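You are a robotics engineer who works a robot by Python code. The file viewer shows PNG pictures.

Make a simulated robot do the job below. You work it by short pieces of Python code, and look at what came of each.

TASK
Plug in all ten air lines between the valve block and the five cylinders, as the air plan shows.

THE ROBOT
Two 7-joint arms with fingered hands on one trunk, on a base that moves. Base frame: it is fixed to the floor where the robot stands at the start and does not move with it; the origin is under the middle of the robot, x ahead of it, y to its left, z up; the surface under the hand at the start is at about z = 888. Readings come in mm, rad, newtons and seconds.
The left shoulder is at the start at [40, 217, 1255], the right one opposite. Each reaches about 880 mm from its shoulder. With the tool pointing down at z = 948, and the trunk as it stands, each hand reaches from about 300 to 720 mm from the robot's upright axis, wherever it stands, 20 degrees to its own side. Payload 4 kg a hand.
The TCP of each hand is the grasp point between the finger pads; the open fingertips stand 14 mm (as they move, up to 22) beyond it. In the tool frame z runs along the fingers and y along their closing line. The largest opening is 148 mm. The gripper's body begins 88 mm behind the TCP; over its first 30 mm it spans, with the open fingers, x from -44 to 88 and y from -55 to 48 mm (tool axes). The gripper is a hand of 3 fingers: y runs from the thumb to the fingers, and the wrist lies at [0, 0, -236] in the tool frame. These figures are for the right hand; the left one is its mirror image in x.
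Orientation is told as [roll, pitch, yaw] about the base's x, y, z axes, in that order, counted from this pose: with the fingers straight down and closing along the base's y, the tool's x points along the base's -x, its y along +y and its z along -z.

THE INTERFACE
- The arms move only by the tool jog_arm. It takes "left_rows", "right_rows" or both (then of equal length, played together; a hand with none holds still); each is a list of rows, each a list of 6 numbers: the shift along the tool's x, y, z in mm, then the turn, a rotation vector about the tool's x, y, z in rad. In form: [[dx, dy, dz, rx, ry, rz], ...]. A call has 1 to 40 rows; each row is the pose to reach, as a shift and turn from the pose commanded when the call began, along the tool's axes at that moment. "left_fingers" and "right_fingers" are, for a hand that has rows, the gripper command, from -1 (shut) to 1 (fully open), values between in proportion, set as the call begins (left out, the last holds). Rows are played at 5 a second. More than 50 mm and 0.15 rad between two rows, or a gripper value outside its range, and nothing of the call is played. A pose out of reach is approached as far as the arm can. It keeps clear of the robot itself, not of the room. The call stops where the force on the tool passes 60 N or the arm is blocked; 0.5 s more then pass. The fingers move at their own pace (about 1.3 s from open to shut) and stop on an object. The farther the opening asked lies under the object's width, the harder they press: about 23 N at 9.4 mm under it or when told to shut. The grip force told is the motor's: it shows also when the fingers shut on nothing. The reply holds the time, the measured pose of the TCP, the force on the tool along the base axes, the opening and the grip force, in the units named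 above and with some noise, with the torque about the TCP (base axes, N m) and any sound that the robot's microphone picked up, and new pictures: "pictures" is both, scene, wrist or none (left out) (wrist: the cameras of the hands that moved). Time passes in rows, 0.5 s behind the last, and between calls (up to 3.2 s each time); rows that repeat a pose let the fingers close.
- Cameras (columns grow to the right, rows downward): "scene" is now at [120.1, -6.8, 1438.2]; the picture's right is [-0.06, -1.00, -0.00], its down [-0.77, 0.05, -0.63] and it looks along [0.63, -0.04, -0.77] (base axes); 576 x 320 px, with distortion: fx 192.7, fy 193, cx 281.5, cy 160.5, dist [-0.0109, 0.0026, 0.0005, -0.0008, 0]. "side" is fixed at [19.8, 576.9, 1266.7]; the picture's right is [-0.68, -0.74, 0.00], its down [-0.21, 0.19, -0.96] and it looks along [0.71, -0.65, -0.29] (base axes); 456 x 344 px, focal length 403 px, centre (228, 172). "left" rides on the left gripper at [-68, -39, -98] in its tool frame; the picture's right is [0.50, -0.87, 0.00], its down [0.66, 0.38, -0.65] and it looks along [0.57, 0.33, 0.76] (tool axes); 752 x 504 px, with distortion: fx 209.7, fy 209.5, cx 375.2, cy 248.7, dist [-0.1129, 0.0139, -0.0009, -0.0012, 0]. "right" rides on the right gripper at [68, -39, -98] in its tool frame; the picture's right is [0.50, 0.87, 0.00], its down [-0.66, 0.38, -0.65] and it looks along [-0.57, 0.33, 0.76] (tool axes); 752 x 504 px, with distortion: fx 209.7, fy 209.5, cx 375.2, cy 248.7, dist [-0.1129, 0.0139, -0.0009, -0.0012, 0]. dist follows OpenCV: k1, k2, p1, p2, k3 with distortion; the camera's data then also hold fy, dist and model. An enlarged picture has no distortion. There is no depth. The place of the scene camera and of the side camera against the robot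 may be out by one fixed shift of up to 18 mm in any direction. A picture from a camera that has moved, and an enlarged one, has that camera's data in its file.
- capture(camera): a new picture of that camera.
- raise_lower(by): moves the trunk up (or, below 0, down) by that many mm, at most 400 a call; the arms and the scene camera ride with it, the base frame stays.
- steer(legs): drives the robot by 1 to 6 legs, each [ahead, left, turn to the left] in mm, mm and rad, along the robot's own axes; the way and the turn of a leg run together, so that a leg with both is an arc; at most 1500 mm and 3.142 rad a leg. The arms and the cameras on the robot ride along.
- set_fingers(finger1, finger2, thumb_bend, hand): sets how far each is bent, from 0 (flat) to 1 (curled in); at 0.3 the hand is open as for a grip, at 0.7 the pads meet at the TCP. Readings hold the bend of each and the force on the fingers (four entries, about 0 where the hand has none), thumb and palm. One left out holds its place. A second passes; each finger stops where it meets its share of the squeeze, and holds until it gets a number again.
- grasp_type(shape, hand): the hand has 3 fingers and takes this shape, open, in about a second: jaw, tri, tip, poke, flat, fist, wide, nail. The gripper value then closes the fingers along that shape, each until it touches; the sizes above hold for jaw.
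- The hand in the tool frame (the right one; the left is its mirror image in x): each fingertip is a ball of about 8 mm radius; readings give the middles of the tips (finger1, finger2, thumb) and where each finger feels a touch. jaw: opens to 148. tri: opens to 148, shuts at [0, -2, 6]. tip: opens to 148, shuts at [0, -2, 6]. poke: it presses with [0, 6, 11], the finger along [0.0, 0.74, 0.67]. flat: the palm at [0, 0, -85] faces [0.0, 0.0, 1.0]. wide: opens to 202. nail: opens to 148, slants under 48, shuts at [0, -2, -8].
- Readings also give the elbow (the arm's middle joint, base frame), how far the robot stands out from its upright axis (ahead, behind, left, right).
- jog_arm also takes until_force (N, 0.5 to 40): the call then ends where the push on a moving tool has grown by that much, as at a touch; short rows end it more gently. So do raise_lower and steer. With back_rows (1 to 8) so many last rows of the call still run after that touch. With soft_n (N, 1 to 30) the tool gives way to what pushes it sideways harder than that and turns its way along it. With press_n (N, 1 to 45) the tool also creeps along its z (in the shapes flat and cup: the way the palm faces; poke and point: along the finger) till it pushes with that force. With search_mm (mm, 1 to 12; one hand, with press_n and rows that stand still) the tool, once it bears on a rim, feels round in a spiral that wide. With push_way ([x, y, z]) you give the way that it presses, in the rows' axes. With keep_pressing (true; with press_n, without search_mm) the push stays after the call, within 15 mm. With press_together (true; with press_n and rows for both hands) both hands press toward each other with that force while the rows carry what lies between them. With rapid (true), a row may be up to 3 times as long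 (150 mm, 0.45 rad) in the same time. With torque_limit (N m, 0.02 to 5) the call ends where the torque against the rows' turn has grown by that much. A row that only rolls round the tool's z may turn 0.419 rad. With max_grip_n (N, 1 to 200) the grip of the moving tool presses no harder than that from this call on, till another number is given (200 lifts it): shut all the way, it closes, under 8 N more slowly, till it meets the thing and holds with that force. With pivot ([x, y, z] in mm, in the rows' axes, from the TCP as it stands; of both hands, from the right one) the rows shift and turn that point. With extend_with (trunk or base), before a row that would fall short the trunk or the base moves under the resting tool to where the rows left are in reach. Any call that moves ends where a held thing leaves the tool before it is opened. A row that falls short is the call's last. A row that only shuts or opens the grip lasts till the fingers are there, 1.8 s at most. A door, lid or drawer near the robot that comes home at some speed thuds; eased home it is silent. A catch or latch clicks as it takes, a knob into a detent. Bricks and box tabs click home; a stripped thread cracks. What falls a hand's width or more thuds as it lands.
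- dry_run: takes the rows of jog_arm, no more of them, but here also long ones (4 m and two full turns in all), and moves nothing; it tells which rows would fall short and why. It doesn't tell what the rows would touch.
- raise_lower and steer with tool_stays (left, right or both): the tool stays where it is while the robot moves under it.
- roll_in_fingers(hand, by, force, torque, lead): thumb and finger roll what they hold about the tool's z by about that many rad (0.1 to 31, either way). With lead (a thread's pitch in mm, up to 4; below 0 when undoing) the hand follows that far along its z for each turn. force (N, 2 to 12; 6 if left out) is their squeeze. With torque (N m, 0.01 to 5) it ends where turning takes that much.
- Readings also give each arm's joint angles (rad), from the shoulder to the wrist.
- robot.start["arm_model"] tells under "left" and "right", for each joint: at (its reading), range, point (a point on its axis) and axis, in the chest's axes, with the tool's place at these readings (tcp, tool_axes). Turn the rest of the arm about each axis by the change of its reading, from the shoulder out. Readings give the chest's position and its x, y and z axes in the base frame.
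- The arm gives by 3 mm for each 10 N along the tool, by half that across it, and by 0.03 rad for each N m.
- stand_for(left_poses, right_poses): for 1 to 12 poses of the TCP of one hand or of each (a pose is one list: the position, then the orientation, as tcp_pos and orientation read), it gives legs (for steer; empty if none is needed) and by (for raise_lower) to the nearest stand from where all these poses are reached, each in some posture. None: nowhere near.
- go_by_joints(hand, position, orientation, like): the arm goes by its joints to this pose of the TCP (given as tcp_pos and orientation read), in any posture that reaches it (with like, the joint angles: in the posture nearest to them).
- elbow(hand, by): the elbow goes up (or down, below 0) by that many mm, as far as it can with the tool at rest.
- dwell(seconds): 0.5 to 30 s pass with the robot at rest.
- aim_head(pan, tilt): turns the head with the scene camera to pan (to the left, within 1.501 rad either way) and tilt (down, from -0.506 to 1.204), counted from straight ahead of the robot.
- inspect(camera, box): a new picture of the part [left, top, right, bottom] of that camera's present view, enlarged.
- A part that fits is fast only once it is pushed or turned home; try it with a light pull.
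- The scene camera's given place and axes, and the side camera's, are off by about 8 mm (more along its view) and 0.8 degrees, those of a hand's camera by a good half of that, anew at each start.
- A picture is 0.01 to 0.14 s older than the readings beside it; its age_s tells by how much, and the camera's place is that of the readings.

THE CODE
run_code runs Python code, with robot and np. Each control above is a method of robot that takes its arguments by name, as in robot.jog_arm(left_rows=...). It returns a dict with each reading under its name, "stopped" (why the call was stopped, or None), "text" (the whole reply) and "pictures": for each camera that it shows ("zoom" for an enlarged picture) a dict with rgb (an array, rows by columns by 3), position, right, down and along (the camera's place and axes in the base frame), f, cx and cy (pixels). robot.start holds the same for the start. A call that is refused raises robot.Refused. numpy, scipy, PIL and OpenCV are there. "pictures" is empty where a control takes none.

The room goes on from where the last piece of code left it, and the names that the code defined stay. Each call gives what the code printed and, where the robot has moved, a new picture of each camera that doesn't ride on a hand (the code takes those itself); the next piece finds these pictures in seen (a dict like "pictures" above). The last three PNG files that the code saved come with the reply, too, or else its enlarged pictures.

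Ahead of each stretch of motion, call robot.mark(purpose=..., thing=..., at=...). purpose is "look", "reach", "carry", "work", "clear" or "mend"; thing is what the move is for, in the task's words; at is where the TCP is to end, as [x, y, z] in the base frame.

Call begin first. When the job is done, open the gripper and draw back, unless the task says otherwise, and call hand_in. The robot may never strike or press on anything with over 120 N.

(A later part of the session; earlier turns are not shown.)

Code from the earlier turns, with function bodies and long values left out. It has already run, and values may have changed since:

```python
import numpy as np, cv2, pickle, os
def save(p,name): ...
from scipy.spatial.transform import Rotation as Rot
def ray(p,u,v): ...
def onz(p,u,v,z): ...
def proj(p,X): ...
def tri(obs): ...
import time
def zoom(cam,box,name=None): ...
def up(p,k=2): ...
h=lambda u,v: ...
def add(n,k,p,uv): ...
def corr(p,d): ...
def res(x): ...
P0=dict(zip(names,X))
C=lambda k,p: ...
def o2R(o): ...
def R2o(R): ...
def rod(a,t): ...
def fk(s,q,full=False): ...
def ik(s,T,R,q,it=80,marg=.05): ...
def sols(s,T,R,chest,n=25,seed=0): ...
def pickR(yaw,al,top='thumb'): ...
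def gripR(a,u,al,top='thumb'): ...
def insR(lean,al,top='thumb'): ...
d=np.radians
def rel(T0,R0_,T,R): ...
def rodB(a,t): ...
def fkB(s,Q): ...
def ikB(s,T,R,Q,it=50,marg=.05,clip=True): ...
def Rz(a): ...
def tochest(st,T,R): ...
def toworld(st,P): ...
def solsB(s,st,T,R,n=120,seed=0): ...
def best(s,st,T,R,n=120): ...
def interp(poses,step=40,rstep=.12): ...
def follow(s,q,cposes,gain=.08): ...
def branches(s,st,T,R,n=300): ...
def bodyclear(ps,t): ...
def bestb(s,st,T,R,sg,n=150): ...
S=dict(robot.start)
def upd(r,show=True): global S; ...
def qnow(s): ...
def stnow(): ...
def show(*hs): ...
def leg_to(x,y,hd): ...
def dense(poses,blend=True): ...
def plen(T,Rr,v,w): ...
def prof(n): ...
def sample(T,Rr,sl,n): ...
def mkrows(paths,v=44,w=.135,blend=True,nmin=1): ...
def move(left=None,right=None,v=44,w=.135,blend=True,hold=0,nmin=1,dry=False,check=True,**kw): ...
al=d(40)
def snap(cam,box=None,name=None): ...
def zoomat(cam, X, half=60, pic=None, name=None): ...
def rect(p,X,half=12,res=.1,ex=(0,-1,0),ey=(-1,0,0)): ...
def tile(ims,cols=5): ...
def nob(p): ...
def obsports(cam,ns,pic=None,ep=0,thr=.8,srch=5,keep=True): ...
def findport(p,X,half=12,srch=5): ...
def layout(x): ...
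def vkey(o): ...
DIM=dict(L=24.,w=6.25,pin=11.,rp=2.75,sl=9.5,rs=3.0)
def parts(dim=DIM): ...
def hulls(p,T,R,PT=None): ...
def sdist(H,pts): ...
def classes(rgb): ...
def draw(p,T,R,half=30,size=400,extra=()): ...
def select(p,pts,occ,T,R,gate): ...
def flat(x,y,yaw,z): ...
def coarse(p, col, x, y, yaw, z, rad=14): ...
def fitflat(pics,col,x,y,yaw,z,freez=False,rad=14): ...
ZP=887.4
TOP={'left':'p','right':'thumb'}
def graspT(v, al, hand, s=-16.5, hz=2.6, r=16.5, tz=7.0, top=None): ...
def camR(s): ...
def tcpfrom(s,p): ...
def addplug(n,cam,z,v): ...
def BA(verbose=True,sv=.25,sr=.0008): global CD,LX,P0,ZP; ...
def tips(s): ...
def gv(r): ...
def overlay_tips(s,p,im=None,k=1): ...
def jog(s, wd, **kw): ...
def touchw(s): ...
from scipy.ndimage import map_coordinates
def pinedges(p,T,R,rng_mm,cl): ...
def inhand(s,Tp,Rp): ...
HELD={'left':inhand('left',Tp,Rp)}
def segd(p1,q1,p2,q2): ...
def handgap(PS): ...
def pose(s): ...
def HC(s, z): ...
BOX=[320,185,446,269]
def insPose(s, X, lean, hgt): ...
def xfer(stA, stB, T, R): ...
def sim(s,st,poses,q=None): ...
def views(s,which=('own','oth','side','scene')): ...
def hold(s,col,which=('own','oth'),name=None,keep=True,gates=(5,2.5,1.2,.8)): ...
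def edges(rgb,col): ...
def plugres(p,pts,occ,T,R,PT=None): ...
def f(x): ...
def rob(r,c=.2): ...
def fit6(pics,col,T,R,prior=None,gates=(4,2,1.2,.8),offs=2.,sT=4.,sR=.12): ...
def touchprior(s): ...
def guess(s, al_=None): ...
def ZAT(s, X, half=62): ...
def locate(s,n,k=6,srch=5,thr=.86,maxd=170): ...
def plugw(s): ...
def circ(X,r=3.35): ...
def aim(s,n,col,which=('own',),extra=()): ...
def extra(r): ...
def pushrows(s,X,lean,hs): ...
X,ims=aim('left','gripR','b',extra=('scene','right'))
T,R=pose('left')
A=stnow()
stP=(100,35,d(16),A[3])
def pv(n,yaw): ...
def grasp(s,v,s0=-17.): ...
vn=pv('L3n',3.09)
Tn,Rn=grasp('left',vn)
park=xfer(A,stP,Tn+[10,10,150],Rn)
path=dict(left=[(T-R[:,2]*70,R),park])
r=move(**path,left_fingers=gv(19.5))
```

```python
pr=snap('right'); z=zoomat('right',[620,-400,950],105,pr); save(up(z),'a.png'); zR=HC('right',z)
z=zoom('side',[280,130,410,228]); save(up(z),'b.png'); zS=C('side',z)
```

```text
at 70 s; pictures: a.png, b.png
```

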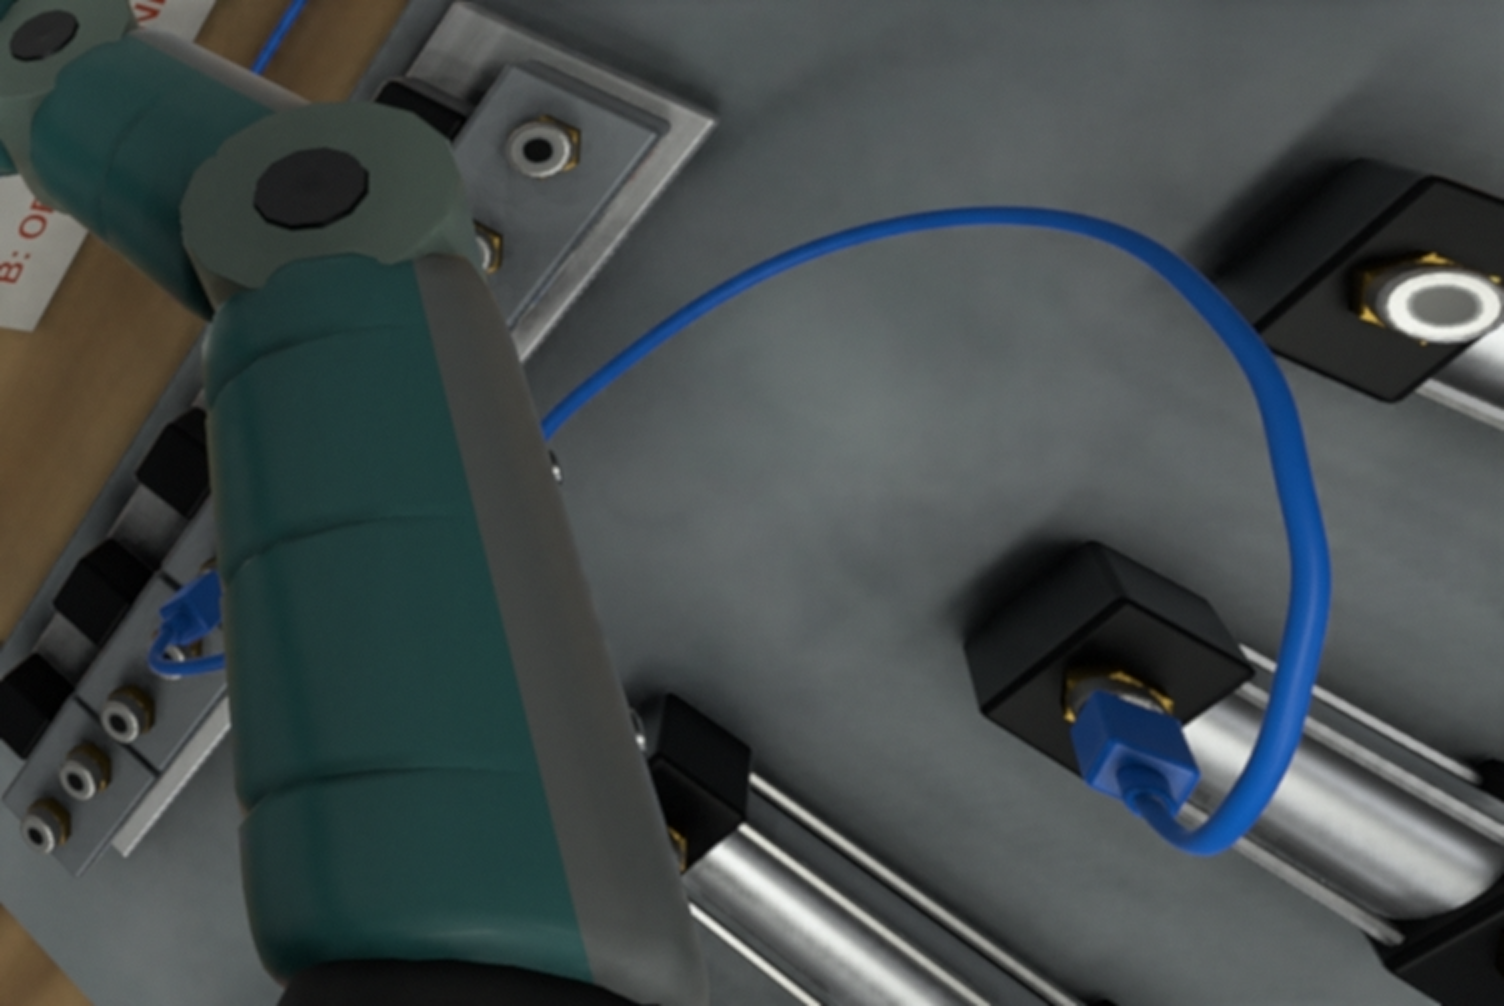

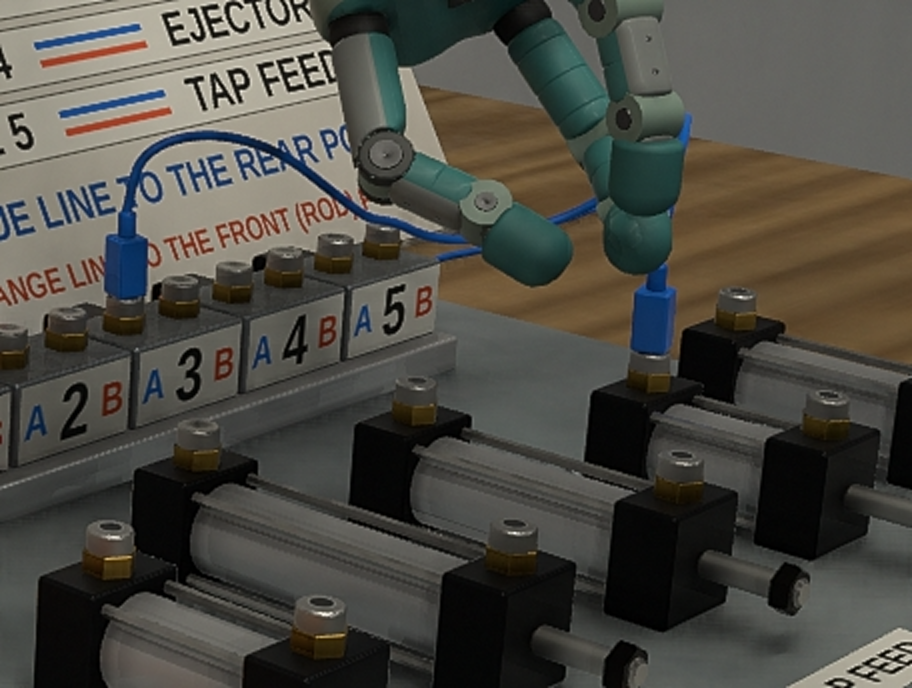

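```python
def seeflat(s,col,v,rad=0):
    z=zoom(s,[305,172,455,272]); p=HC(s,z); v2,e,k=fitflat([p],col,*v,rad=rad)
    print('plug',v2[:2],'yaw %.1f'%np.degrees(v2[2]),'rms %.2f'%e,k,'shift',v2[:2]-v[:2],'%.1f'%np.degrees(v2[2]-v[2])); return v2,draw(p,*flat(*v2))
robot.mark(purpose='reach',thing='near plug of the first orange line',at=[float(x) for x in Tn])
r=upd(robot.steer(legs=[leg_to(*stP[:3])]))
z=zoomat('scene',vn[[0,1,3]],48); v2,e,k=fitflat([C('scene',z)],'o',*vn,rad=6); print(vn,v2,e,k)
vf=pv('L3f',-.04); Tf,Rf=grasp('right',vf)
path=dict(left=[(Tn+[0,0,15],Rn)],right=[(np.array([815,-25,1090.]),Rf)])
rows,PS=mkrows(path); print(handgap(PS))
r=move(**path,hold=1); show()
vn,im=seeflat('left','o',vn); save(im,'a.png')
```

```text
[418.53 154.06   3.09 885.84] [418.32 154.24   3.09 885.84] 0.1798622989912012 159
[176. 185. 198. 207. 212.]
left T [434.9 151.3 913. ] F [-0.3, 0.1, 0.0] tq [0.0, -0.02, 0.0] w 22.5 gf 0.1 q [ 1.42  0.05 -1.81  1.25 -1.85  2.36  1.06]
   tips [[-17.4, 8.6, 6.4], [16.9, 9.8, 6.0], [-0.8, -19.6, 5.8]] ff [0.0, 0.0, 0.1, 0.1, 0.0, 0.0] bend [0.64, 0.64, 0.64] []
right T [ 813.   -29.7 1088. ] F [-0.2, 0.4, 0.3] tq [0.0, 0.0, 0.01] w 8.8 gf 0.1 q [ 1.28  0.62 -1.01  1.8   1.27 -2.13 -1.26]
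   tips [[16.9, 9.0, 5.9], [-16.5, 9.9, 6.4], [0.9, -8.6, 2.5]] ff [0.1, 0.1, 0.0, 0.0, 0.0, 0.0] bend [0.64, 0.64, 0.68] []
t 75.0 base [102.2, 29.5, 0.281] 1208.2
plug [417.28 154.6 ] yaw 176.2 rms 0.44 302 shift [-1.25  0.55] -0.8
at 75 s; pictures: scene, side, a.png
```

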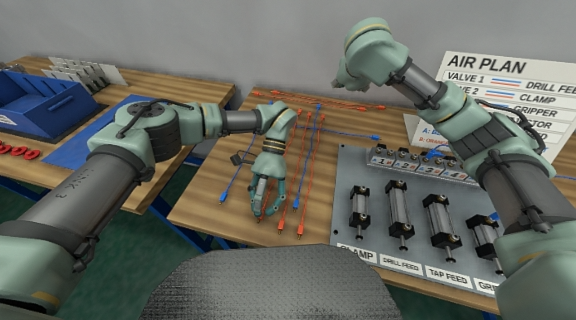

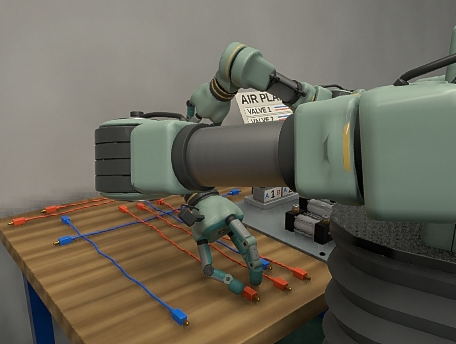

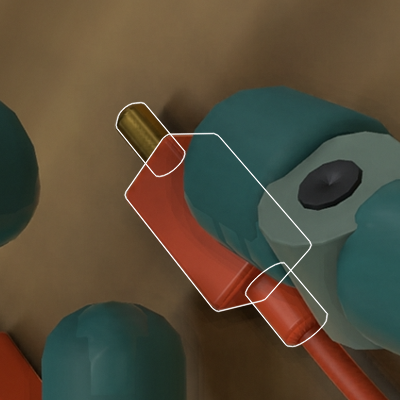

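```python
def setdown(s,col,v,s0=-17.):
    T,R=grasp(s,v,s0); T0_=pose(s)[0]
    r=move(**{s:[(np.r_[T[:2],min(T0_[2]-2,T[2]+10)],R),(T,R)],s+'_fingers':gv(17.8)},v=8,check=False)
    v,im=seeflat(s,col,v); tp=tips(s); side=[i for i in range(3) if i!={'thumb':2,'p':0}[TOP[s]]]
    off=Rz(-v[2])@(tp[side].mean(0)-v[[0,1,3]]); print('F',S[s+'_ft_force'],'ff',S[s+'_finger forces'],'tips mid in plug frame',off,'z',pose(s)[0][2])
    return v,off,im
def shut(s,col,v,val,dz=0,dxy=(0,0)):
    r=jog(s,[[dxy[0],dxy[1],dz]]*2,**{s+'_fingers':val}); show(s)
    HELD[s]=guess(s); return hold(s,col,('own',))
vn,off,im=setdown('left','o',vn)
if abs(off[1])<1.6 and -20.5<off[0]<-16:
    ims=shut('left','o',vn,-.97); save(tile([im]+ims,2),'a.png')
else: save(im,'a.png')
```

```text
plug [418.23 153.62] yaw 177.2 rms 0.63 388 shift [ 0.95 -0.98] 0.9
F [2.4, 0.7, 3.8] ff [0.0, 1.5, 0.0, 0.0, 4.0, 0.0] tips mid in plug frame [-17.75   0.69   4.55] z 898.2302209232689
left T [432.9 151.8 897. ] F [-1.7, -1.0, 3.5] tq [0.07, 0.09, 0.02] w 19.3 gf 22.7 q [ 1.4   0.04 -1.83  1.23 -1.86  2.34  1.04]
   tips [[-4.3, 2.4, -1.5], [9.5, 9.3, 3.2], [0.5, -12.2, 3.1]] ff [14.3, 17.1, 0.0, 0.0, 16.9, 0.0] bend [0.73, 0.69, 0.66] [('left_touch', [[1.2, 3.9, 7.6], [6.4, 4.7, 2.5], [2.2, -7.0, 2.2]])]
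t 77.5 base [102.1, 29.5, 0.281] 1208.3
left rms 0.29 axis [-0.99  0.07 -0.07] alpha 35.9 face [-1.07  1.62 19.45] change [ 1.7  -1.31  2.41] 4.1 deg offs []
    touches [[-10.2, 3.0, 6.3], [-16.7, 6.3, 5.9], [-18.1, -6.0, 4.4]]
at 78 s; pictures: scene, side, a.png
```

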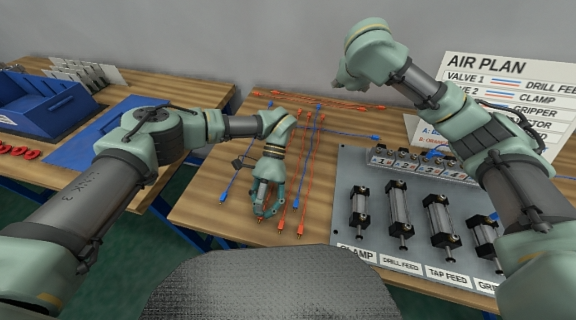

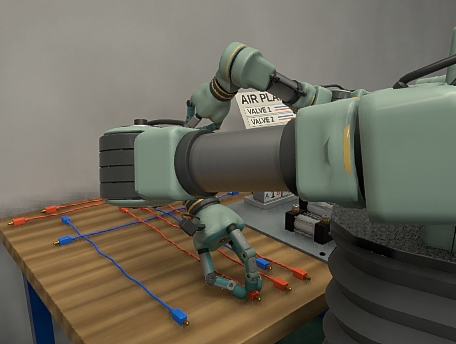

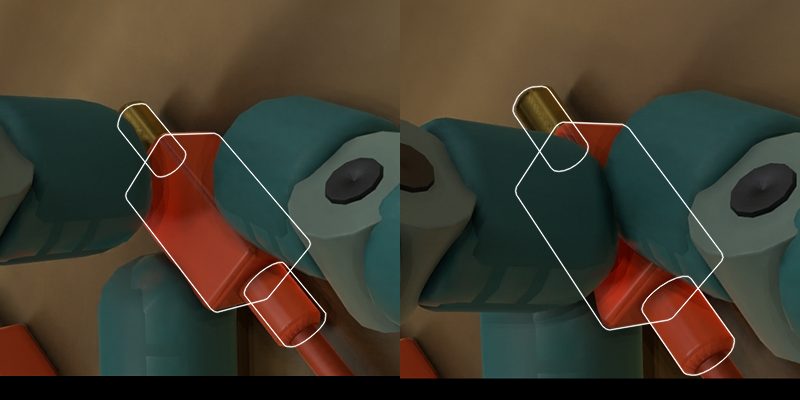

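```python
robot.mark(purpose='carry',thing='near plug of the first orange line',at=[520,270,1000])
r=jog('left',[[0,0,4],[2,1,12],[6,3,24],[8,4,30]]); show('left')
T,R=pose('left'); zs_=zoomat('side',T,38); zo=zoom('left',BOX)
save(np.hstack([up(zs_)[92:596],zo['rgb']]),'b.png')
ims=hold('left','o',('own','side','scene')); save(tile(ims,3),'a.png')
```

```text
left T [441.4 156.5 925.9] F [0.5, 0.1, 0.3] tq [0.03, 0.01, 0.02] w 18.2 gf 16.1 q [ 1.46  0.05 -1.83  1.24 -1.84  2.38  1.02]
   tips [[-3.6, 2.3, 0.1], [9.5, 9.3, 3.2], [0.3, -11.8, 4.1]] ff [5.2, 12.8, 0.1, 0.0, 11.5, 0.0] bend [0.73, 0.69, 0.66] [('left_touch', [[1.4, 4.6, 7.5], [7.8, 4.8, 2.5], [1.6, -8.1, 2.9]])]
t 78.8 base [102.2, 29.5, 0.281] 1208.2
Traceback (most recent call last):
  File "code60", line 5, in <module>
    save(np.hstack([up(zs_)[92:596],zo['rgb']]),'b.png')
         ~~~~~~~~~^^^^^^^^^^^^^^^^^^^^^^^^^^^^^
ValueError: all the input array dimensions except for the concatenation axis must match exactly, but along dimension 0, the array at index 0 has size 504 and the array at index 1 has size 503
at 79 s; pictures: scene, side, 519_zoom.png, 520_zoom.png
```

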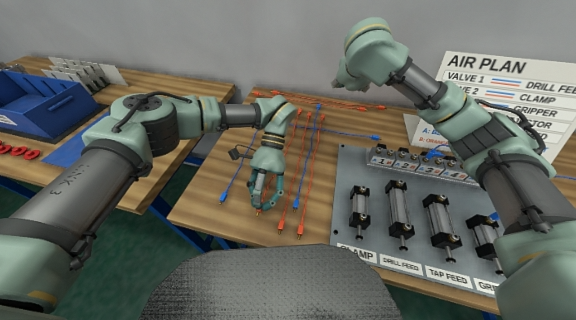

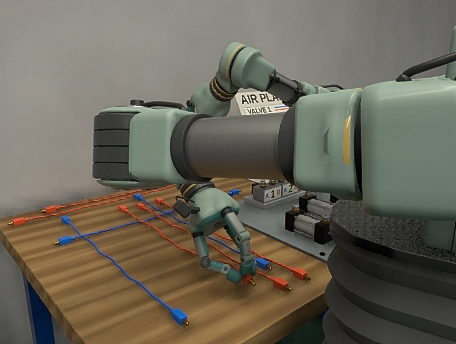

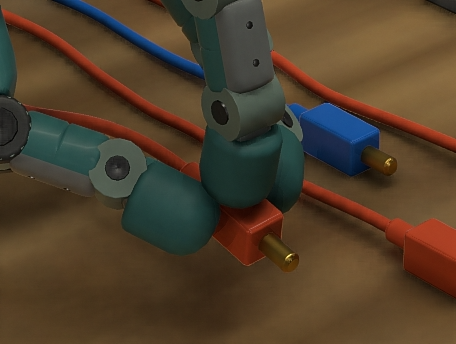

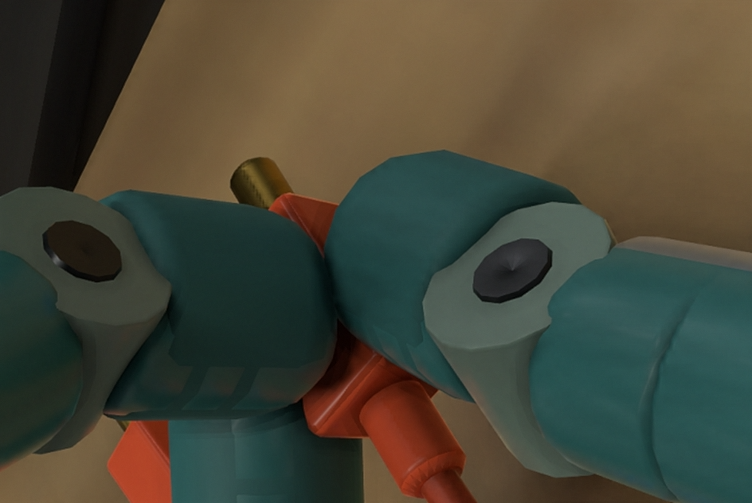

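```python
def edges(rgb,col):
    c=classes(rgb); m=(c[col]>0).astype(np.uint8); m=cv2.morphologyEx(m,cv2.MORPH_CLOSE,np.ones((5,5),np.uint8))
    cs,_=cv2.findContours(m,cv2.RETR_EXTERNAL,cv2.CHAIN_APPROX_NONE); cs=[x[:,0] for x in cs if len(x)>25]
    if not cs: return np.zeros((0,2)),np.zeros(0,bool),c
    pts=np.concatenate(cs); Hh,W=m.shape; pts=pts[(pts[:,0]>1)&(pts[:,1]>1)&(pts[:,0]<W-2)&(pts[:,1]<Hh-2)]
    a=cv2.GaussianBlur(rgb.astype(np.float32),(0,0),1.)+6; r,g,b=a[...,0],a[...,1],a[...,2]
    g_=cv2.GaussianBlur(m.astype(np.float32),(0,0),2.5); n=-np.c_[cv2.Sobel(g_,cv2.CV_32F,1,0)[pts[:,1],pts[:,0]],cv2.Sobel(g_,cv2.CV_32F,0,1)[pts[:,1],pts[:,0]]]; n/=np.linalg.norm(n,axis=1)[:,None]+1e-9
    te=(g-r)/(g+r); c['f']=np.where(m>0,-1,te-.085).astype(np.float32)
    smp=lambda im,k:map_coordinates(im,[pts[:,1]+k*n[:,1],pts[:,0]+k*n[:,0]],order=1,mode='nearest')
    occ=(np.minimum(smp(te,6),smp(te,9))>.085)|(smp(te,14)>.2)
    if col=='o': occ|=(smp(te,12)>.085)|((smp(te,22)>.085)&(smp(r+g+b,7)<175))|(smp(r+g+b,6)<105)
    lab=cv2.GaussianBlur(cv2.cvtColor(rgb,cv2.COLOR_RGB2LAB).astype(np.float32),(0,0),.8); tt=np.arange(-4,4.1,.5)
    v=np.stack([smp(lab[...,2 if col=='b' else 1],k) for k in tt],1); gr=(v[:,2:]-v[:,:-2])*(1 if col=='b' else -1); w_=np.maximum(gr-.5*gr.max(1,keepdims=True),0)+1e-9
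    off=(w_*tt[1:-1]).sum(1)/w_.sum(1); weak=gr.max(1)<1.8
    return (pts+n*off[:,None])[~weak],occ[~weak],c
def dbg(p,col):
    pts,occ,c=edges(p['rgb'],col); im=p['rgb'].copy()
    for (u,v_),o in zip(pts,occ): cv2.circle(im,(int(round(u)),int(round(v_))),1,(255,255,0) if o else (255,255,255),-1)
    return im
save(dbg(zo,'o'),'b.png')
ims=hold('left','o',('own','side','scene')); ims+=hold('left','o',('own',),keep=False); save(tile(ims,4),'a.png')
```

```text
left rms 0.14 axis [-0.98  0.06 -0.19] alpha 29.2 face [ 0.48  0.54 20.43] change [ 1.55 -1.08  0.97] 6.7 deg offs [-0.19 -0.01 -0.54 -0.04 -0.19  0.05]
    touches [[-10.7, 4.4, 7.2], [-17.7, 7.7, 4.6], [-17.9, -6.6, 4.3]]
left rms 0.15 axis [-0.98  0.06 -0.19] alpha 29.1 face [ 0.44  0.51 20.33] change [-0.04 -0.03 -0.09] 0.2 deg offs []
    touches [[-10.6, 4.4, 7.1], [-17.6, 7.7, 4.6], [-17.9, -6.6, 4.1]]
at 79 s; pictures: b.png, a.png
```

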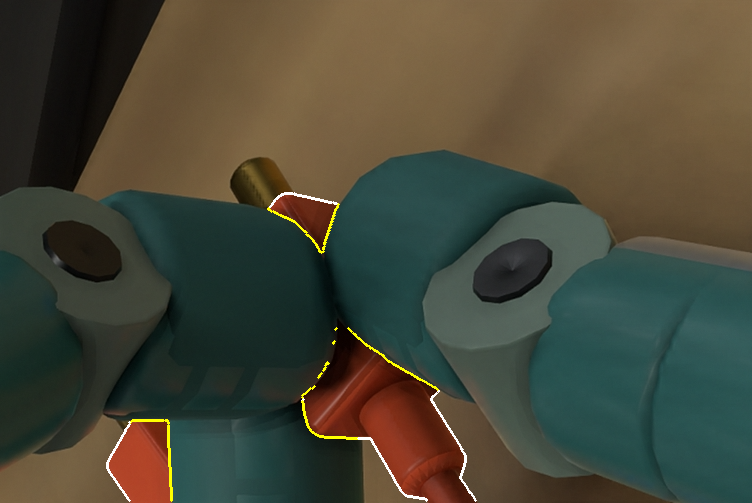

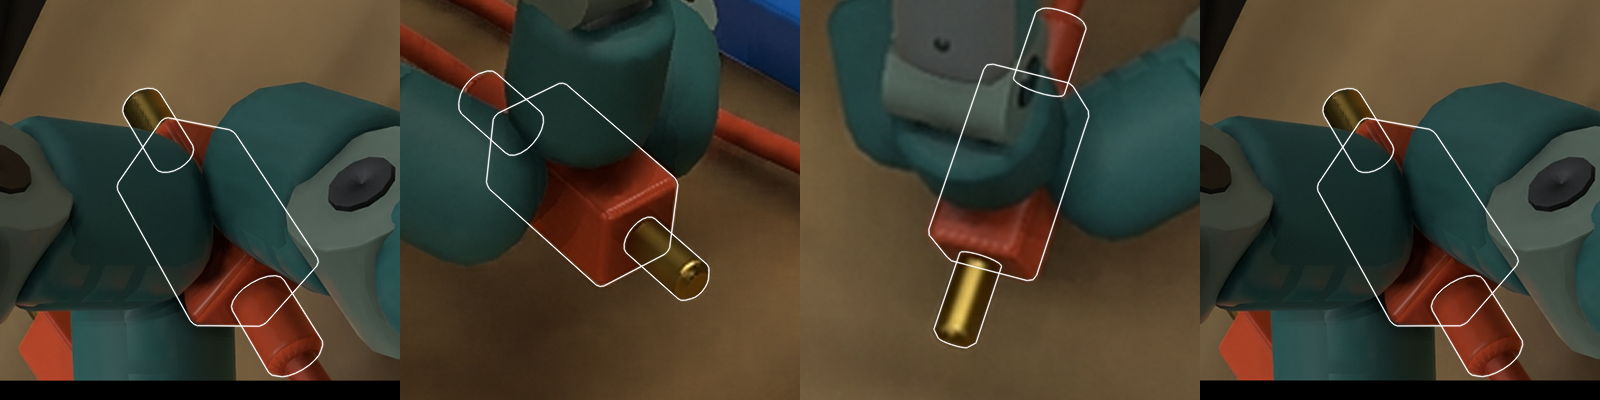

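```python
z=zoomat('scene',vf[[0,1,3]],48); v2,e,k=fitflat([C('scene',z)],'o',*vf,rad=6); print(vf,v2,e,k)
hl=insPose('left',[528,235,885],d(105),95)
path=dict(left=[hl],right=[(Tf+[-45,-70,110],Rf),(Tf+[-8,-12,50],Rf),(Tf+[0,0,16],Rf)])
rows,PS=mkrows(path); print(handgap(PS))
robot.mark(purpose='reach',thing='far plug of the first orange line',at=[float(x) for x in Tf])
r=move(**path,right_fingers=gv(19.5),hold=1); show()
vf,im=seeflat('right','o',vf); ims=hold('left','o',('own',)); save(tile([im]+ims,2),'a.png')
```

```text
[918.01 121.77  -0.04 885.84] [919.58 122.92  -0.02 885.84] 0.2653903473247133 83
[199. 186. 174. 164. 162. 169. 184. 202. 218. 230. 238. 241. 239. 233. 230.]
left T [526.8 245.2 997.6] F [0.1, -0.2, -1.2] tq [0.01, 0.02, -0.01] w 19.2 gf 16.3 q [ 1.4   0.74 -1.32  1.93 -1.89  1.5   0.17]
   tips [[-3.6, 2.3, 0.1], [7.9, 8.2, 1.7], [0.6, -12.5, 4.5]] ff [3.6, 14.0, 0.0, 0.0, 13.7, 0.1] bend [0.73, 0.7, 0.65] [('left_touch', [[1.0, 3.5, 9.0], [7.0, 3.5, 3.8], [1.7, -9.3, 2.9]])]
right T [903.1 124.4 914. ] F [0.0, 0.0, -0.4] tq [0.03, 0.04, 0.01] w 21.5 gf 0.0 q [ 1.21  0.12 -1.22  0.87  0.68 -1.34 -1.56]
   tips [[16.9, 9.0, 5.9], [-16.5, 9.9, 6.4], [0.6, -19.0, 5.4]] ff [0.0, 0.0, 0.1, 0.0, 0.0, 0.1] bend [0.64, 0.64, 0.64] []
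t 83.5 base [102.2, 29.5, 0.281] 1205.6
plug [916.59 121.01] yaw -11.3 rms 0.07 381 shift [-1.42 -0.76] -9.0
left rms 0.07 axis [ 0.02  0.03 -1.  ] alpha 30.3 face [ 0.05 -0.45 20.35] change [-0.43 -0.98 -0.08] 1.6 deg offs []
    touches [[-9.3, 4.3, 6.3], [-16.5, 7.0, 4.2], [-17.9, -6.9, 4.4]]
at 84 s; pictures: scene, side, a.png
```

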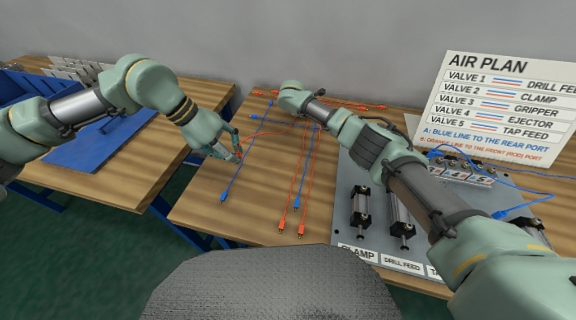

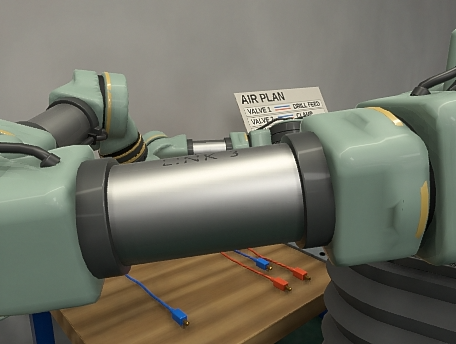

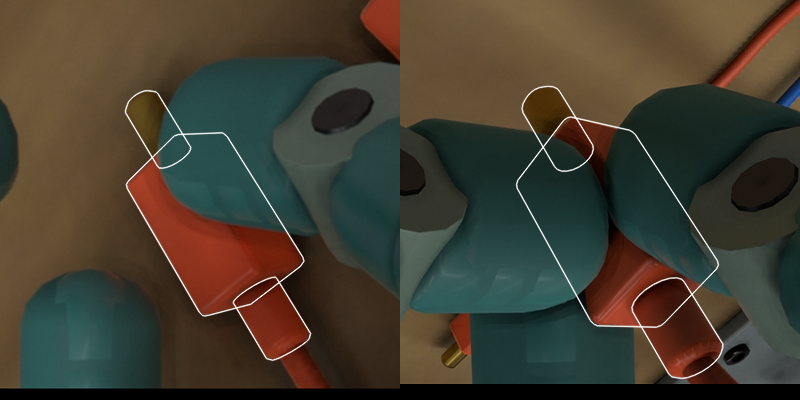

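```python
print(sim('right',stnow(),[pose('right'),grasp('right',vf)]))
vf,off,im=setdown('right','o',vf,-16.5)
if abs(off[1])<1.6 and -20.5<off[0]<-16:
    ims=shut('right','o',vf,-.95); save(tile([im]+ims,2),'a.png')
else: save(im,'a.png')
```

```text
(array([ 1.24, -0.07, -1.25,  0.48,  0.62, -1.25, -1.5 ]), np.float64(0.33), np.float64(0.0))
plug [915.45 122.18] yaw -11.2 rms 0.12 433 shift [-1.15  1.17] 0.1
F [0.8, 0.2, 2.3] ff [1.1, 1.1, 0.0, 0.0, 0.1, 0.0] tips mid in plug frame [-16.55   1.31   2.63] z 897.4510388391923
right T [899.5 126.  896.3] F [-0.6, -0.8, -0.7] tq [0.0, 0.01, -0.03] w 10.2 gf 16.6 q [ 1.22 -0.01 -1.22  0.63  0.62 -1.35 -1.45]
   tips [[11.6, 3.4, 5.2], [-12.3, 4.1, 4.9], [0.1, -6.1, 2.2]] ff [14.5, 14.4, 0.0, 0.0, 7.7, 0.0] bend [0.69, 0.68, 0.68] [('right_touch', [[5.9, 3.3, 4.8], [-6.8, 3.8, 5.2], [0.1, -2.0, 6.4]])]
t 87.3 base [102.2, 29.5, 0.281] 1205.6
right rms 0.13 axis [ 0.98 -0.18 -0.06] alpha 36.4 face [-0.02 -2.73 19.08] change [ 0.43  1.88 -0.62] 3.8 deg offs []
    touches [[-15.2, -6.0, 3.1], [-14.9, 6.8, 3.6], [-10.6, -0.5, 6.9]]
at 87 s; pictures: scene, side, a.png
```

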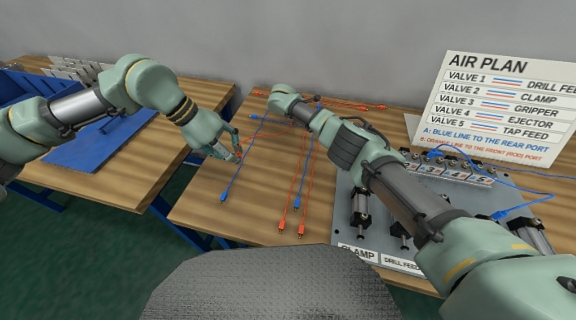

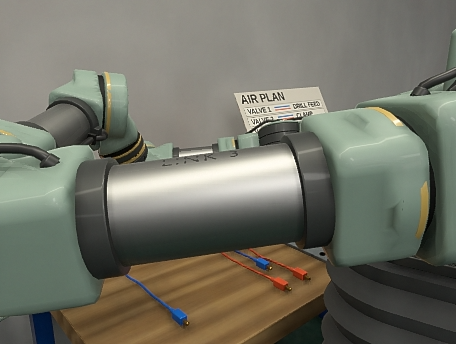

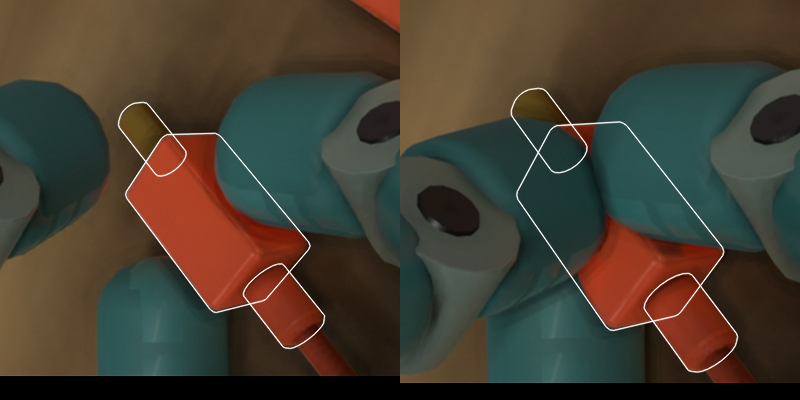

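```python
leanR=d(-82); leanL=d(100); A=stnow(); stI=(85,-255,0,A[3])
HR=insPose('right',P0['3B'],leanR,105); HL=insPose('left',[500,-100,P0['gripF'][2]],leanL,105)
hr=xfer(A,stI,*HR); hl=xfer(A,stI,*HL); print(hr[0],hl[0])
T,R=pose('right')
path=dict(right=[(T+[-5,0,45],R),hr],left=[hl])
rows,PS=mkrows(path); print(handgap(PS), [round(np.linalg.norm(a[0]-b[0])) for a,b in zip(PS['left'],PS['right'])])
q,mm,w=sim('right',A,[pose('right')]+path['right']); print(q,mm,w, sim('right',stI,[HR,insPose('right',P0['3B'],leanR,0)],q))
q,mm,w=sim('left',A,[pose('left')]+path['left']); print(q,mm,w, sim('left',stI,[HL,insPose('left',P0['gripF'],leanL,0)],q))
robot.mark(purpose='carry',thing='first orange line, to valve 3 port B',at=[float(x) for x in insPose('right',P0['3B'],leanR,0)[0]])
r=move(**path)
if r and not r['stopped']:
    r=upd(robot.steer(legs=[leg_to(*stI[:3])])); show()
    ims=hold('right','o',('own','oth'))+hold('left','o',('own',)); save(tile(ims,3),'a.png')
    save(up(zoom('scene',[180,50,420,183])),'b.png')
```

```text
[ 696.9   119.11 1073.15] [ 453.    302.75 1065.38]
[217. 232. 251. 272. 294. 315. 327. 335. 337. 335. 328. 322. 317. 311. 307. 305.] [402, 395, 386, 378, 370, 363, 355, 348, 341, 335, 328, 322, 317, 311, 307, 305]
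[ 1.32  0.33 -0.74  1.1   2.35 -2.23 -0.16] 0.37 0.0 (array([ 1.11,  0.31, -0.66,  1.11,  2.13, -2.12, -0.35]), np.float64(0.58), np.float64(0.0))
[ 1.46  1.02 -1.2   2.15 -1.8   1.58  0.36] 0.36 0.0 (array([ 1.35,  0.19, -1.49,  2.08, -2.41,  1.47,  1.16]), np.float64(0.26), np.float64(0.0))
left T [ 497.7  -94.4 1064.5] F [-0.4, -0.1, -0.1] tq [0.02, -0.01, 0.02] w 19.0 gf 15.9 q [ 1.46  1.02 -1.19  2.18 -1.8   1.58  0.38]
   tips [[-5.8, 3.2, 1.0], [7.9, 8.2, 1.7], [-0.4, -13.3, 4.0]] ff [0.8, 15.5, 0.0, 0.1, 15.2, 0.0] bend [0.72, 0.7, 0.65] [('left_touch', [[0.3, 4.3, 7.4], [6.0, 3.0, 4.3], [2.5, -9.0, 3.5]])]
right T [ 678.7 -341.3 1074.8] F [0.3, 0.7, 0.3] tq [-0.03, -0.04, 0.0] w 9.8 gf 17.1 q [ 1.28  0.3  -0.61  1.15  2.36 -2.37 -0.04]
   tips [[11.2, 3.2, 4.7], [-11.1, 3.6, 4.8], [1.3, -6.2, 3.2]] ff [20.4, 20.4, 0.0, 0.0, 4.6, 0.0] bend [0.69, 0.69, 0.69] [('right_touch', [[5.5, 4.0, 4.7], [-7.3, 3.3, 4.6], [0.4, -0.9, 5.5]])]
t 94.9 base [85.0, -253.7, -0.009] 1207.5
right rms 0.17 axis [-0.02  0.02 -1.  ] alpha 35.2 face [-0.18 -1.61 19.57] change [-0.16  1.12  0.49] 1.5 deg offs [0.37 0.35 1.47]
    touches [[-15.4, -5.9, 3.6], [-15.1, 6.8, 5.1], [-11.9, -1.1, 7.5]]
left rms 0.15 axis [ 0.01 -0.01 -1.  ] alpha 29.6 face [-0.58 -0.93 19.7 ] change [-0.63 -0.48 -0.65] 1.0 deg offs []
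    touches [[-10.0, 5.6, 7.0], [-15.5, 6.7, 3.6], [-17.2, -5.7, 2.9]]
at 95 s; pictures: scene, side, a.png, b.png
```

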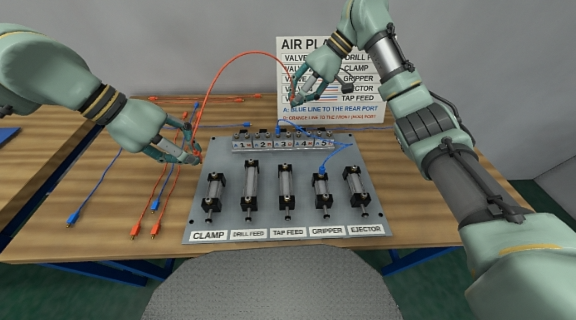

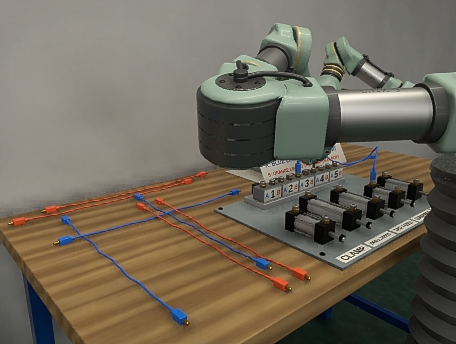

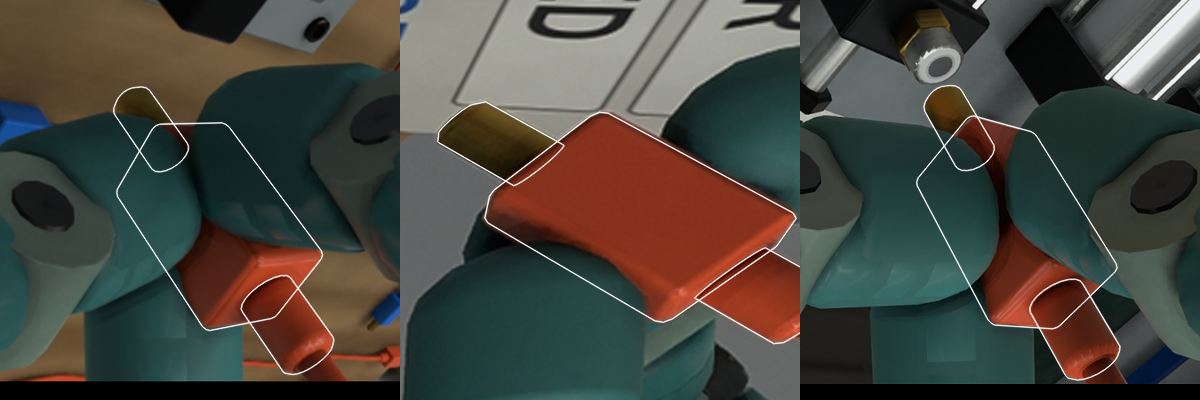

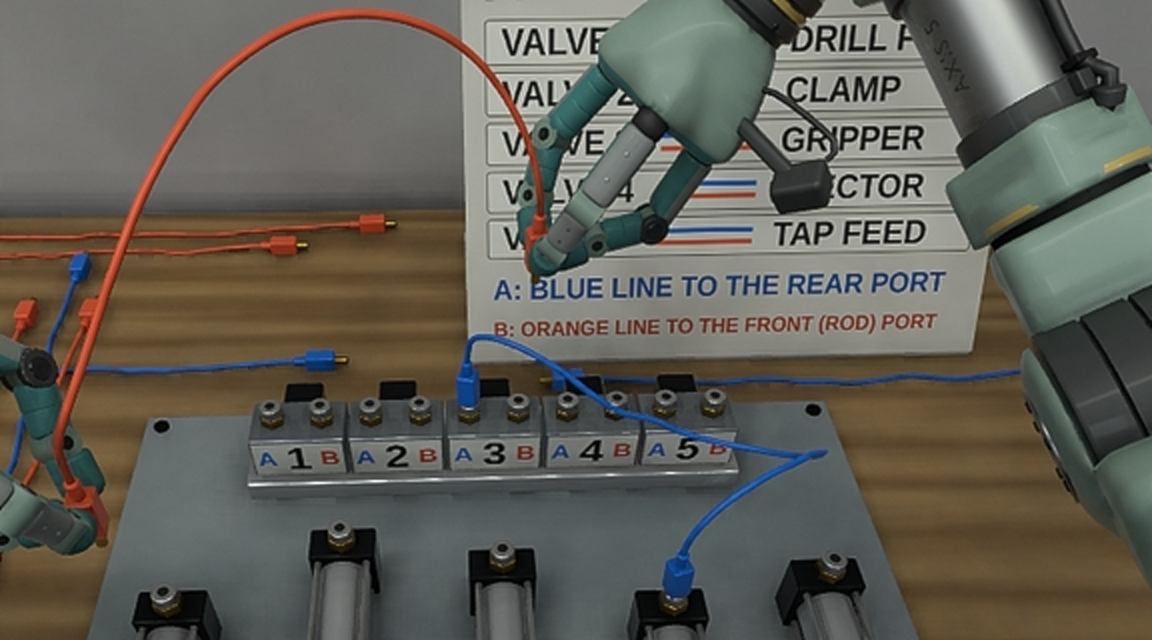

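```python
def cmask(p,col): return cv2.GaussianBlur((classes(p['rgb'])[col]>0).astype(np.float32),(0,0),1.)
def carve(pics,col,lo,hi,res=2.,need=None):
    g=np.stack(np.meshgrid(*[np.arange(a,b,res) for a,b in zip(lo,hi)],indexing='ij'),-1).reshape(-1,3); cnt=np.zeros(len(g))
    for p in pics:
        m=cv2.dilate((classes(p['rgb'])[col]>0).astype(np.uint8),np.ones((7,7),np.uint8)); uv=np.round(proj(p,g)).astype(int); Hh,W=m.shape
        ok=(uv[:,0]>=0)&(uv[:,1]>=0)&(uv[:,0]<W)&(uv[:,1]<Hh); cnt[ok]+=m[uv[ok,1],uv[ok,0]]
    return g[cnt>=(need or len(pics))]
pa=C('scene',zoom('scene',[255,105,365,166])); pb=ZAT('left',[665,-350,990],90); pc=ZAT('right',[665,-350,990],130)
G=carve([pa,pb,pc],'b',[610,-460,945],[715,-280,1040])
for y in range(-290,-460,-12):
    k=np.abs(G[:,1]-y)<3
    if k.any(): print(y,np.median(G[k],0),np.ptp(G[k],axis=0))
save(np.hstack([pb['rgb'][:503],pc['rgb'][:503]]),'a.png')
```

```text
-290 [ 680. -290.  971.] [24.  4. 66.]
-302 [ 676. -300.  976.] [20.  4. 64.]
-314 [ 672. -314. 1015.] [56.  4. 18.]
-326 [ 662. -326. 1013.] [54.  4. 18.]
-338 [ 652. -338. 1009.] [16.  4. 10.]
-350 [ 646. -350. 1001.] [ 6.  4. 14.]
-362 [ 642. -362.  993.] [ 6.  4. 12.]
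-374 [ 638. -374.  983.] [10.  4. 10.]
-386 [ 636. -386.  977.] [4. 4. 8.]
-398 [ 636. -398.  973.] [4. 4. 8.]
-410 [ 636. -408.  971.] [2. 2. 6.]
at 95 s; pictures: a.png
```

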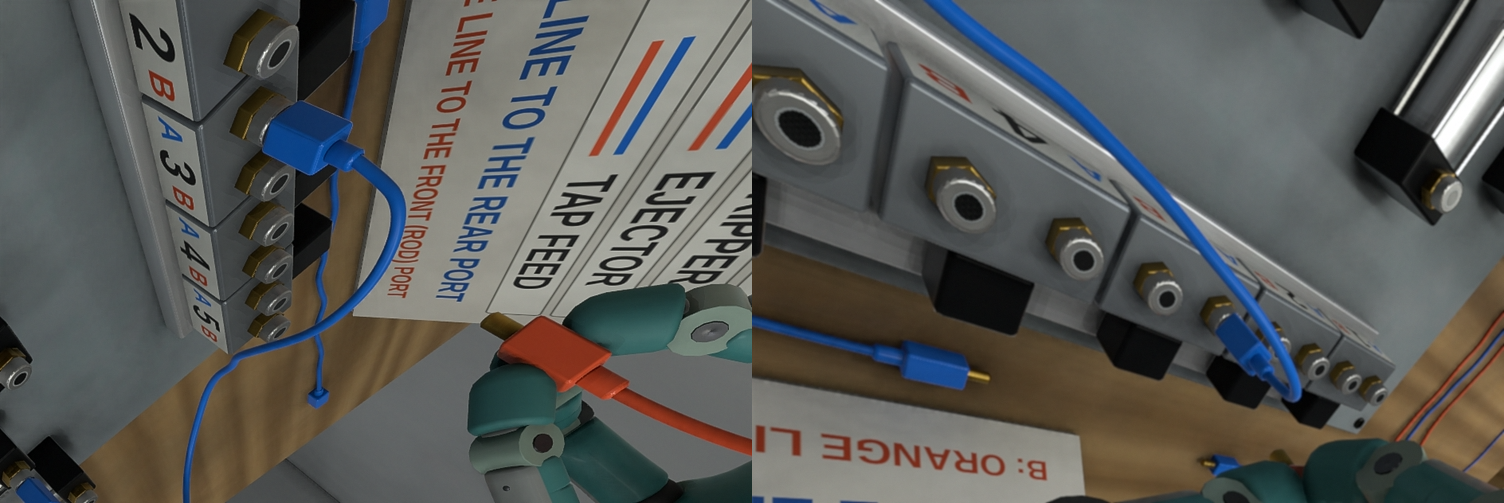

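```python
X=P0['3B']+[-.5,.8,-.5]; hv=insPose('right',X,leanR,20)
r=move(right=[(hv[0]+[11,0,60],hv[1]),(hv[0]+[8,0,25],hv[1]),hv],v=24,hold=2,blend=12); show('right')
X,ims=aim('right','3B','o',extra=('left','scene')); save(tile(ims,4),'a.png')
```

```text
right T [ 679.  -334.4  988.3] F [0.3, -0.2, 0.1] tq [0.03, 0.03, -0.02] w 8.9 gf 13.0 q [ 1.11  0.26 -0.55  1.16  2.15 -2.29 -0.23]
   tips [[10.9, 3.5, 4.5], [-12.2, 3.8, 4.8], [0.1, -4.7, 2.9]] ff [11.6, 11.7, 0.1, 0.0, 7.2, 0.0] bend [0.68, 0.68, 0.69] [('right_touch', [[6.3, 3.3, 4.8], [-7.3, 3.5, 5.5], [0.4, -1.3, 6.3]])]
t 97.3 base [85.0, -253.6, -0.01] 1207.5
right rms 0.26 axis [-0.09 -0.17 -0.98] alpha 44.7 face [ 1.7  -3.88 18.2 ] change [ 1.88 -2.27 -1.37] 11.2 deg offs []
    touches [[-14.0, -6.6, 3.6], [-15.1, 6.9, 4.3], [-10.4, -0.5, 6.5]]
port 3B seen ['3B', '4A', '4B', '5A', 'tapR', 'drillR'] offset [-0.9   1.58 -0.  ] res 0.9
tip - port [-2.79 -6.08  8.79] tilt 11.3
at 97 s; pictures: scene, side, a.png
```

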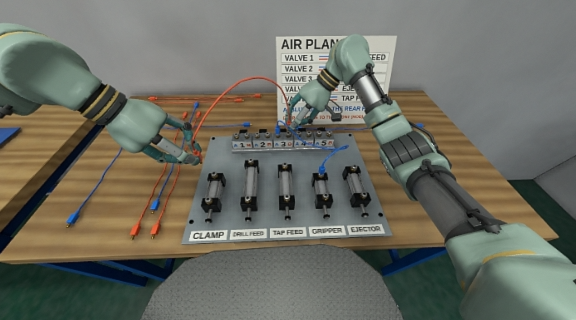

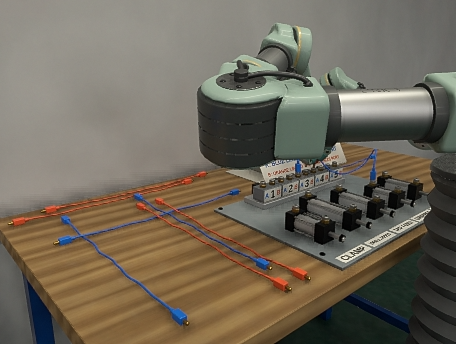

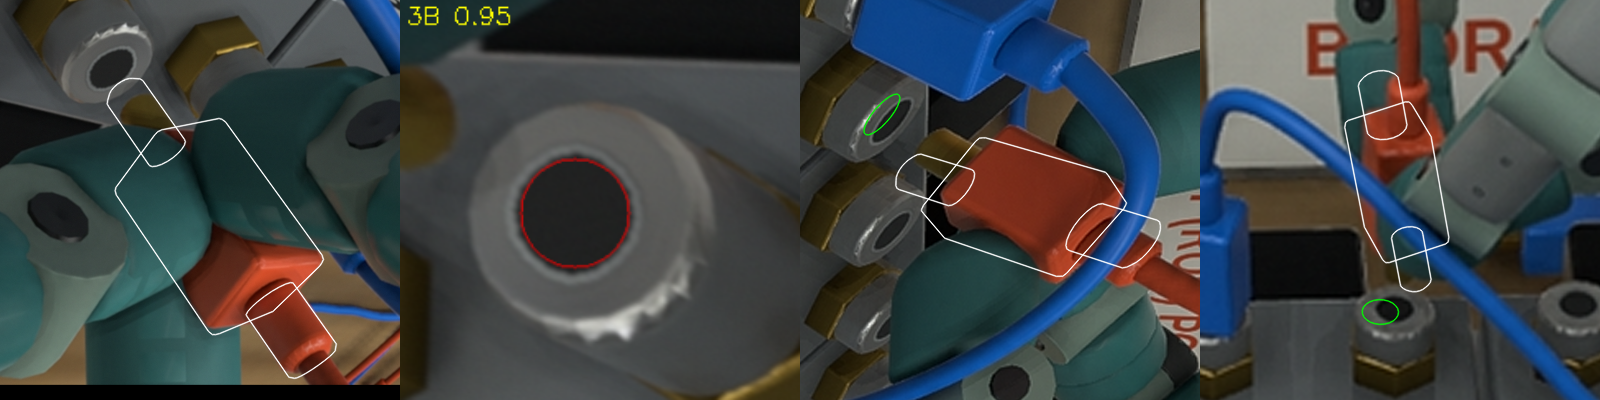

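```python
_pinedges=pinedges
def brass(rgb):
    a=cv2.GaussianBlur(rgb.astype(np.float32),(0,0),1.)+3; r,g,b=a[...,0],a[...,1],a[...,2]
    return ((b/g<.56)&(r/g<1.75)&(r/g>.98)).astype(np.float32)
def pinedges(p,T,R,rng_mm,cl):
    E,o=_pinedges(p,T,R,rng_mm,cl)
    if not len(E): return E,o
    if 'brs' not in cl: cl['brs']=brass(p['rgb'])
    sc_=p['f']/((T-p['position'])@p['along']); a,b=proj(p,[T,T+R[:,0]*(DIM['pin']-2)]); t=np.clip((E-a)@(b-a)/((b-a)@(b-a)+1e-9),0,1); c=a+t[:,None]*(b-a)
    n=(c-E)/(np.linalg.norm(c-E,axis=1)[:,None]+1e-9); g=lambda k:map_coordinates(cl['brs'],[(E+n*k*sc_)[:,1],(E+n*k*sc_)[:,0]],order=1,mode='nearest')>.5
    ok=g(.5)|g(.9); return E[ok],o[ok]
def score(p,col,T,R,cl):
    H=hulls(p,T,R); sc_=p['f']/((T-p['position'])@p['along']); sh=p['rgb'].shape[:2]
    def M(Hs):
        m=np.zeros(sh,np.uint8)
        for h_ in Hs: cv2.fillConvexPoly(m,np.round(h_*16).astype(np.int32),1,8,4)
        return m>0
    body=M(H[:2]); pin=M(H[2:])&~body; P=cl[col]>0; F=cl['f']>-.06
    if 'brs' not in cl: cl['brs']=brass(p['rgb'])
    cab=np.zeros(sh,np.uint8); e=proj(p,[T-R[:,0]*32,T-R[:,0]*60]); cv2.line(cab,tuple(int(x) for x in e[0]),tuple(int(x) for x in e[1]),1,max(1,int(6*sc_)))
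    near=cv2.dilate(body.astype(np.uint8),np.ones((int(6*sc_)|1,)*2,np.uint8))>0
    return ((body&~P&~F).sum()+(near&~body&P&(cab==0)).sum()+2*(pin&(cl['brs']<.5)&~F).sum()-.5*(pin&(cl['brs']>.5)).sum())/sc_**2
def hold(s,col,which=('own',),keep=True,starts=(0,-.14,.12)):
    T,R=pose(s); V=views(s,which); Th,Rh=HELD[s]; CL=[edges(p['rgb'],col)[2] for p in V]; best=None; scs=[]
    for da in starts:
        piv=Th+Rh@[-16,0,3.5]; R2=Rh@Rot.from_rotvec([0,-da,0]).as_matrix(); T2=piv-R2@[-16,0,3.5]
        (Tp,Rp),e,ims,of=fit6(V,col,T+R@T2,R@R2,prior=touchprior(s),offs=2.,gates=(3,1.5,.8))
        sc_=sum(score(p,col,Tp+(of[3*i-3:3*i] if i else 0),Rp,cl) for i,(p,cl) in enumerate(zip(V,CL)))+(touchprior(s)(Tp,Rp)**2).sum()*.5; scs.append(round(sc_,1))
        if best is None or sc_<best[0]: best=(sc_,Tp,Rp,e,ims,of)
    _,Tp,Rp,e,ims,of=best; old=HELD[s]; new=inhand(s,Tp,Rp)
    print(s,'scores',[float(x) for x in scs],'rms %.2f'%e,'alpha %.1f'%np.degrees(np.arccos(new[1][2,0])),'face',new[0],'change',new[0]-old[0],'%.1f deg'%np.degrees(np.arccos(np.clip(new[1][:,0]@old[1][:,0],-1,1))),'touches',[(Rp.T@(np.array(t)-Tp)).round(1).tolist() for t in touchw(s) if t])
    if keep: HELD[s]=new
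    return ims
HELD['right']=guess('right',d(31))
t0=time.time(); ims=hold('right','o',('own',),keep=False); print(time.time()-t0)
X,im2=aim('right','3B','o',which=('own','oth')); save(tile(ims+im2,4),'a.png')
```

```text
right scores [20.0, 20.0, 19.7] rms 0.16 alpha 33.9 face [-0.02 -1.85 19.81] change [ 0.48  0.51 -1.13] 3.0 deg touches [[-15.4, -6.5, 3.4], [-14.7, 7.0, 4.3], [-11.5, -1.0, 7.1]]
2.3159589767456055
right scores [65.7, 65.0, 64.8] rms 0.16 alpha 34.5 face [-0.11 -1.85 19.99] change [ 0.39  0.51 -0.95] 3.5 deg touches [[-15.5, -6.5, 4.1], [-14.9, 7.1, 4.1], [-11.6, -0.7, 7.3]]
port 3B seen ['3B', '4A', '4B', '5A', 'tapR', 'drillR'] offset [-0.9   1.58 -0.  ] res 0.9
tip - port [-0.32 -1.15  8.29] tilt 0.7
at 97 s; pictures: a.png
```

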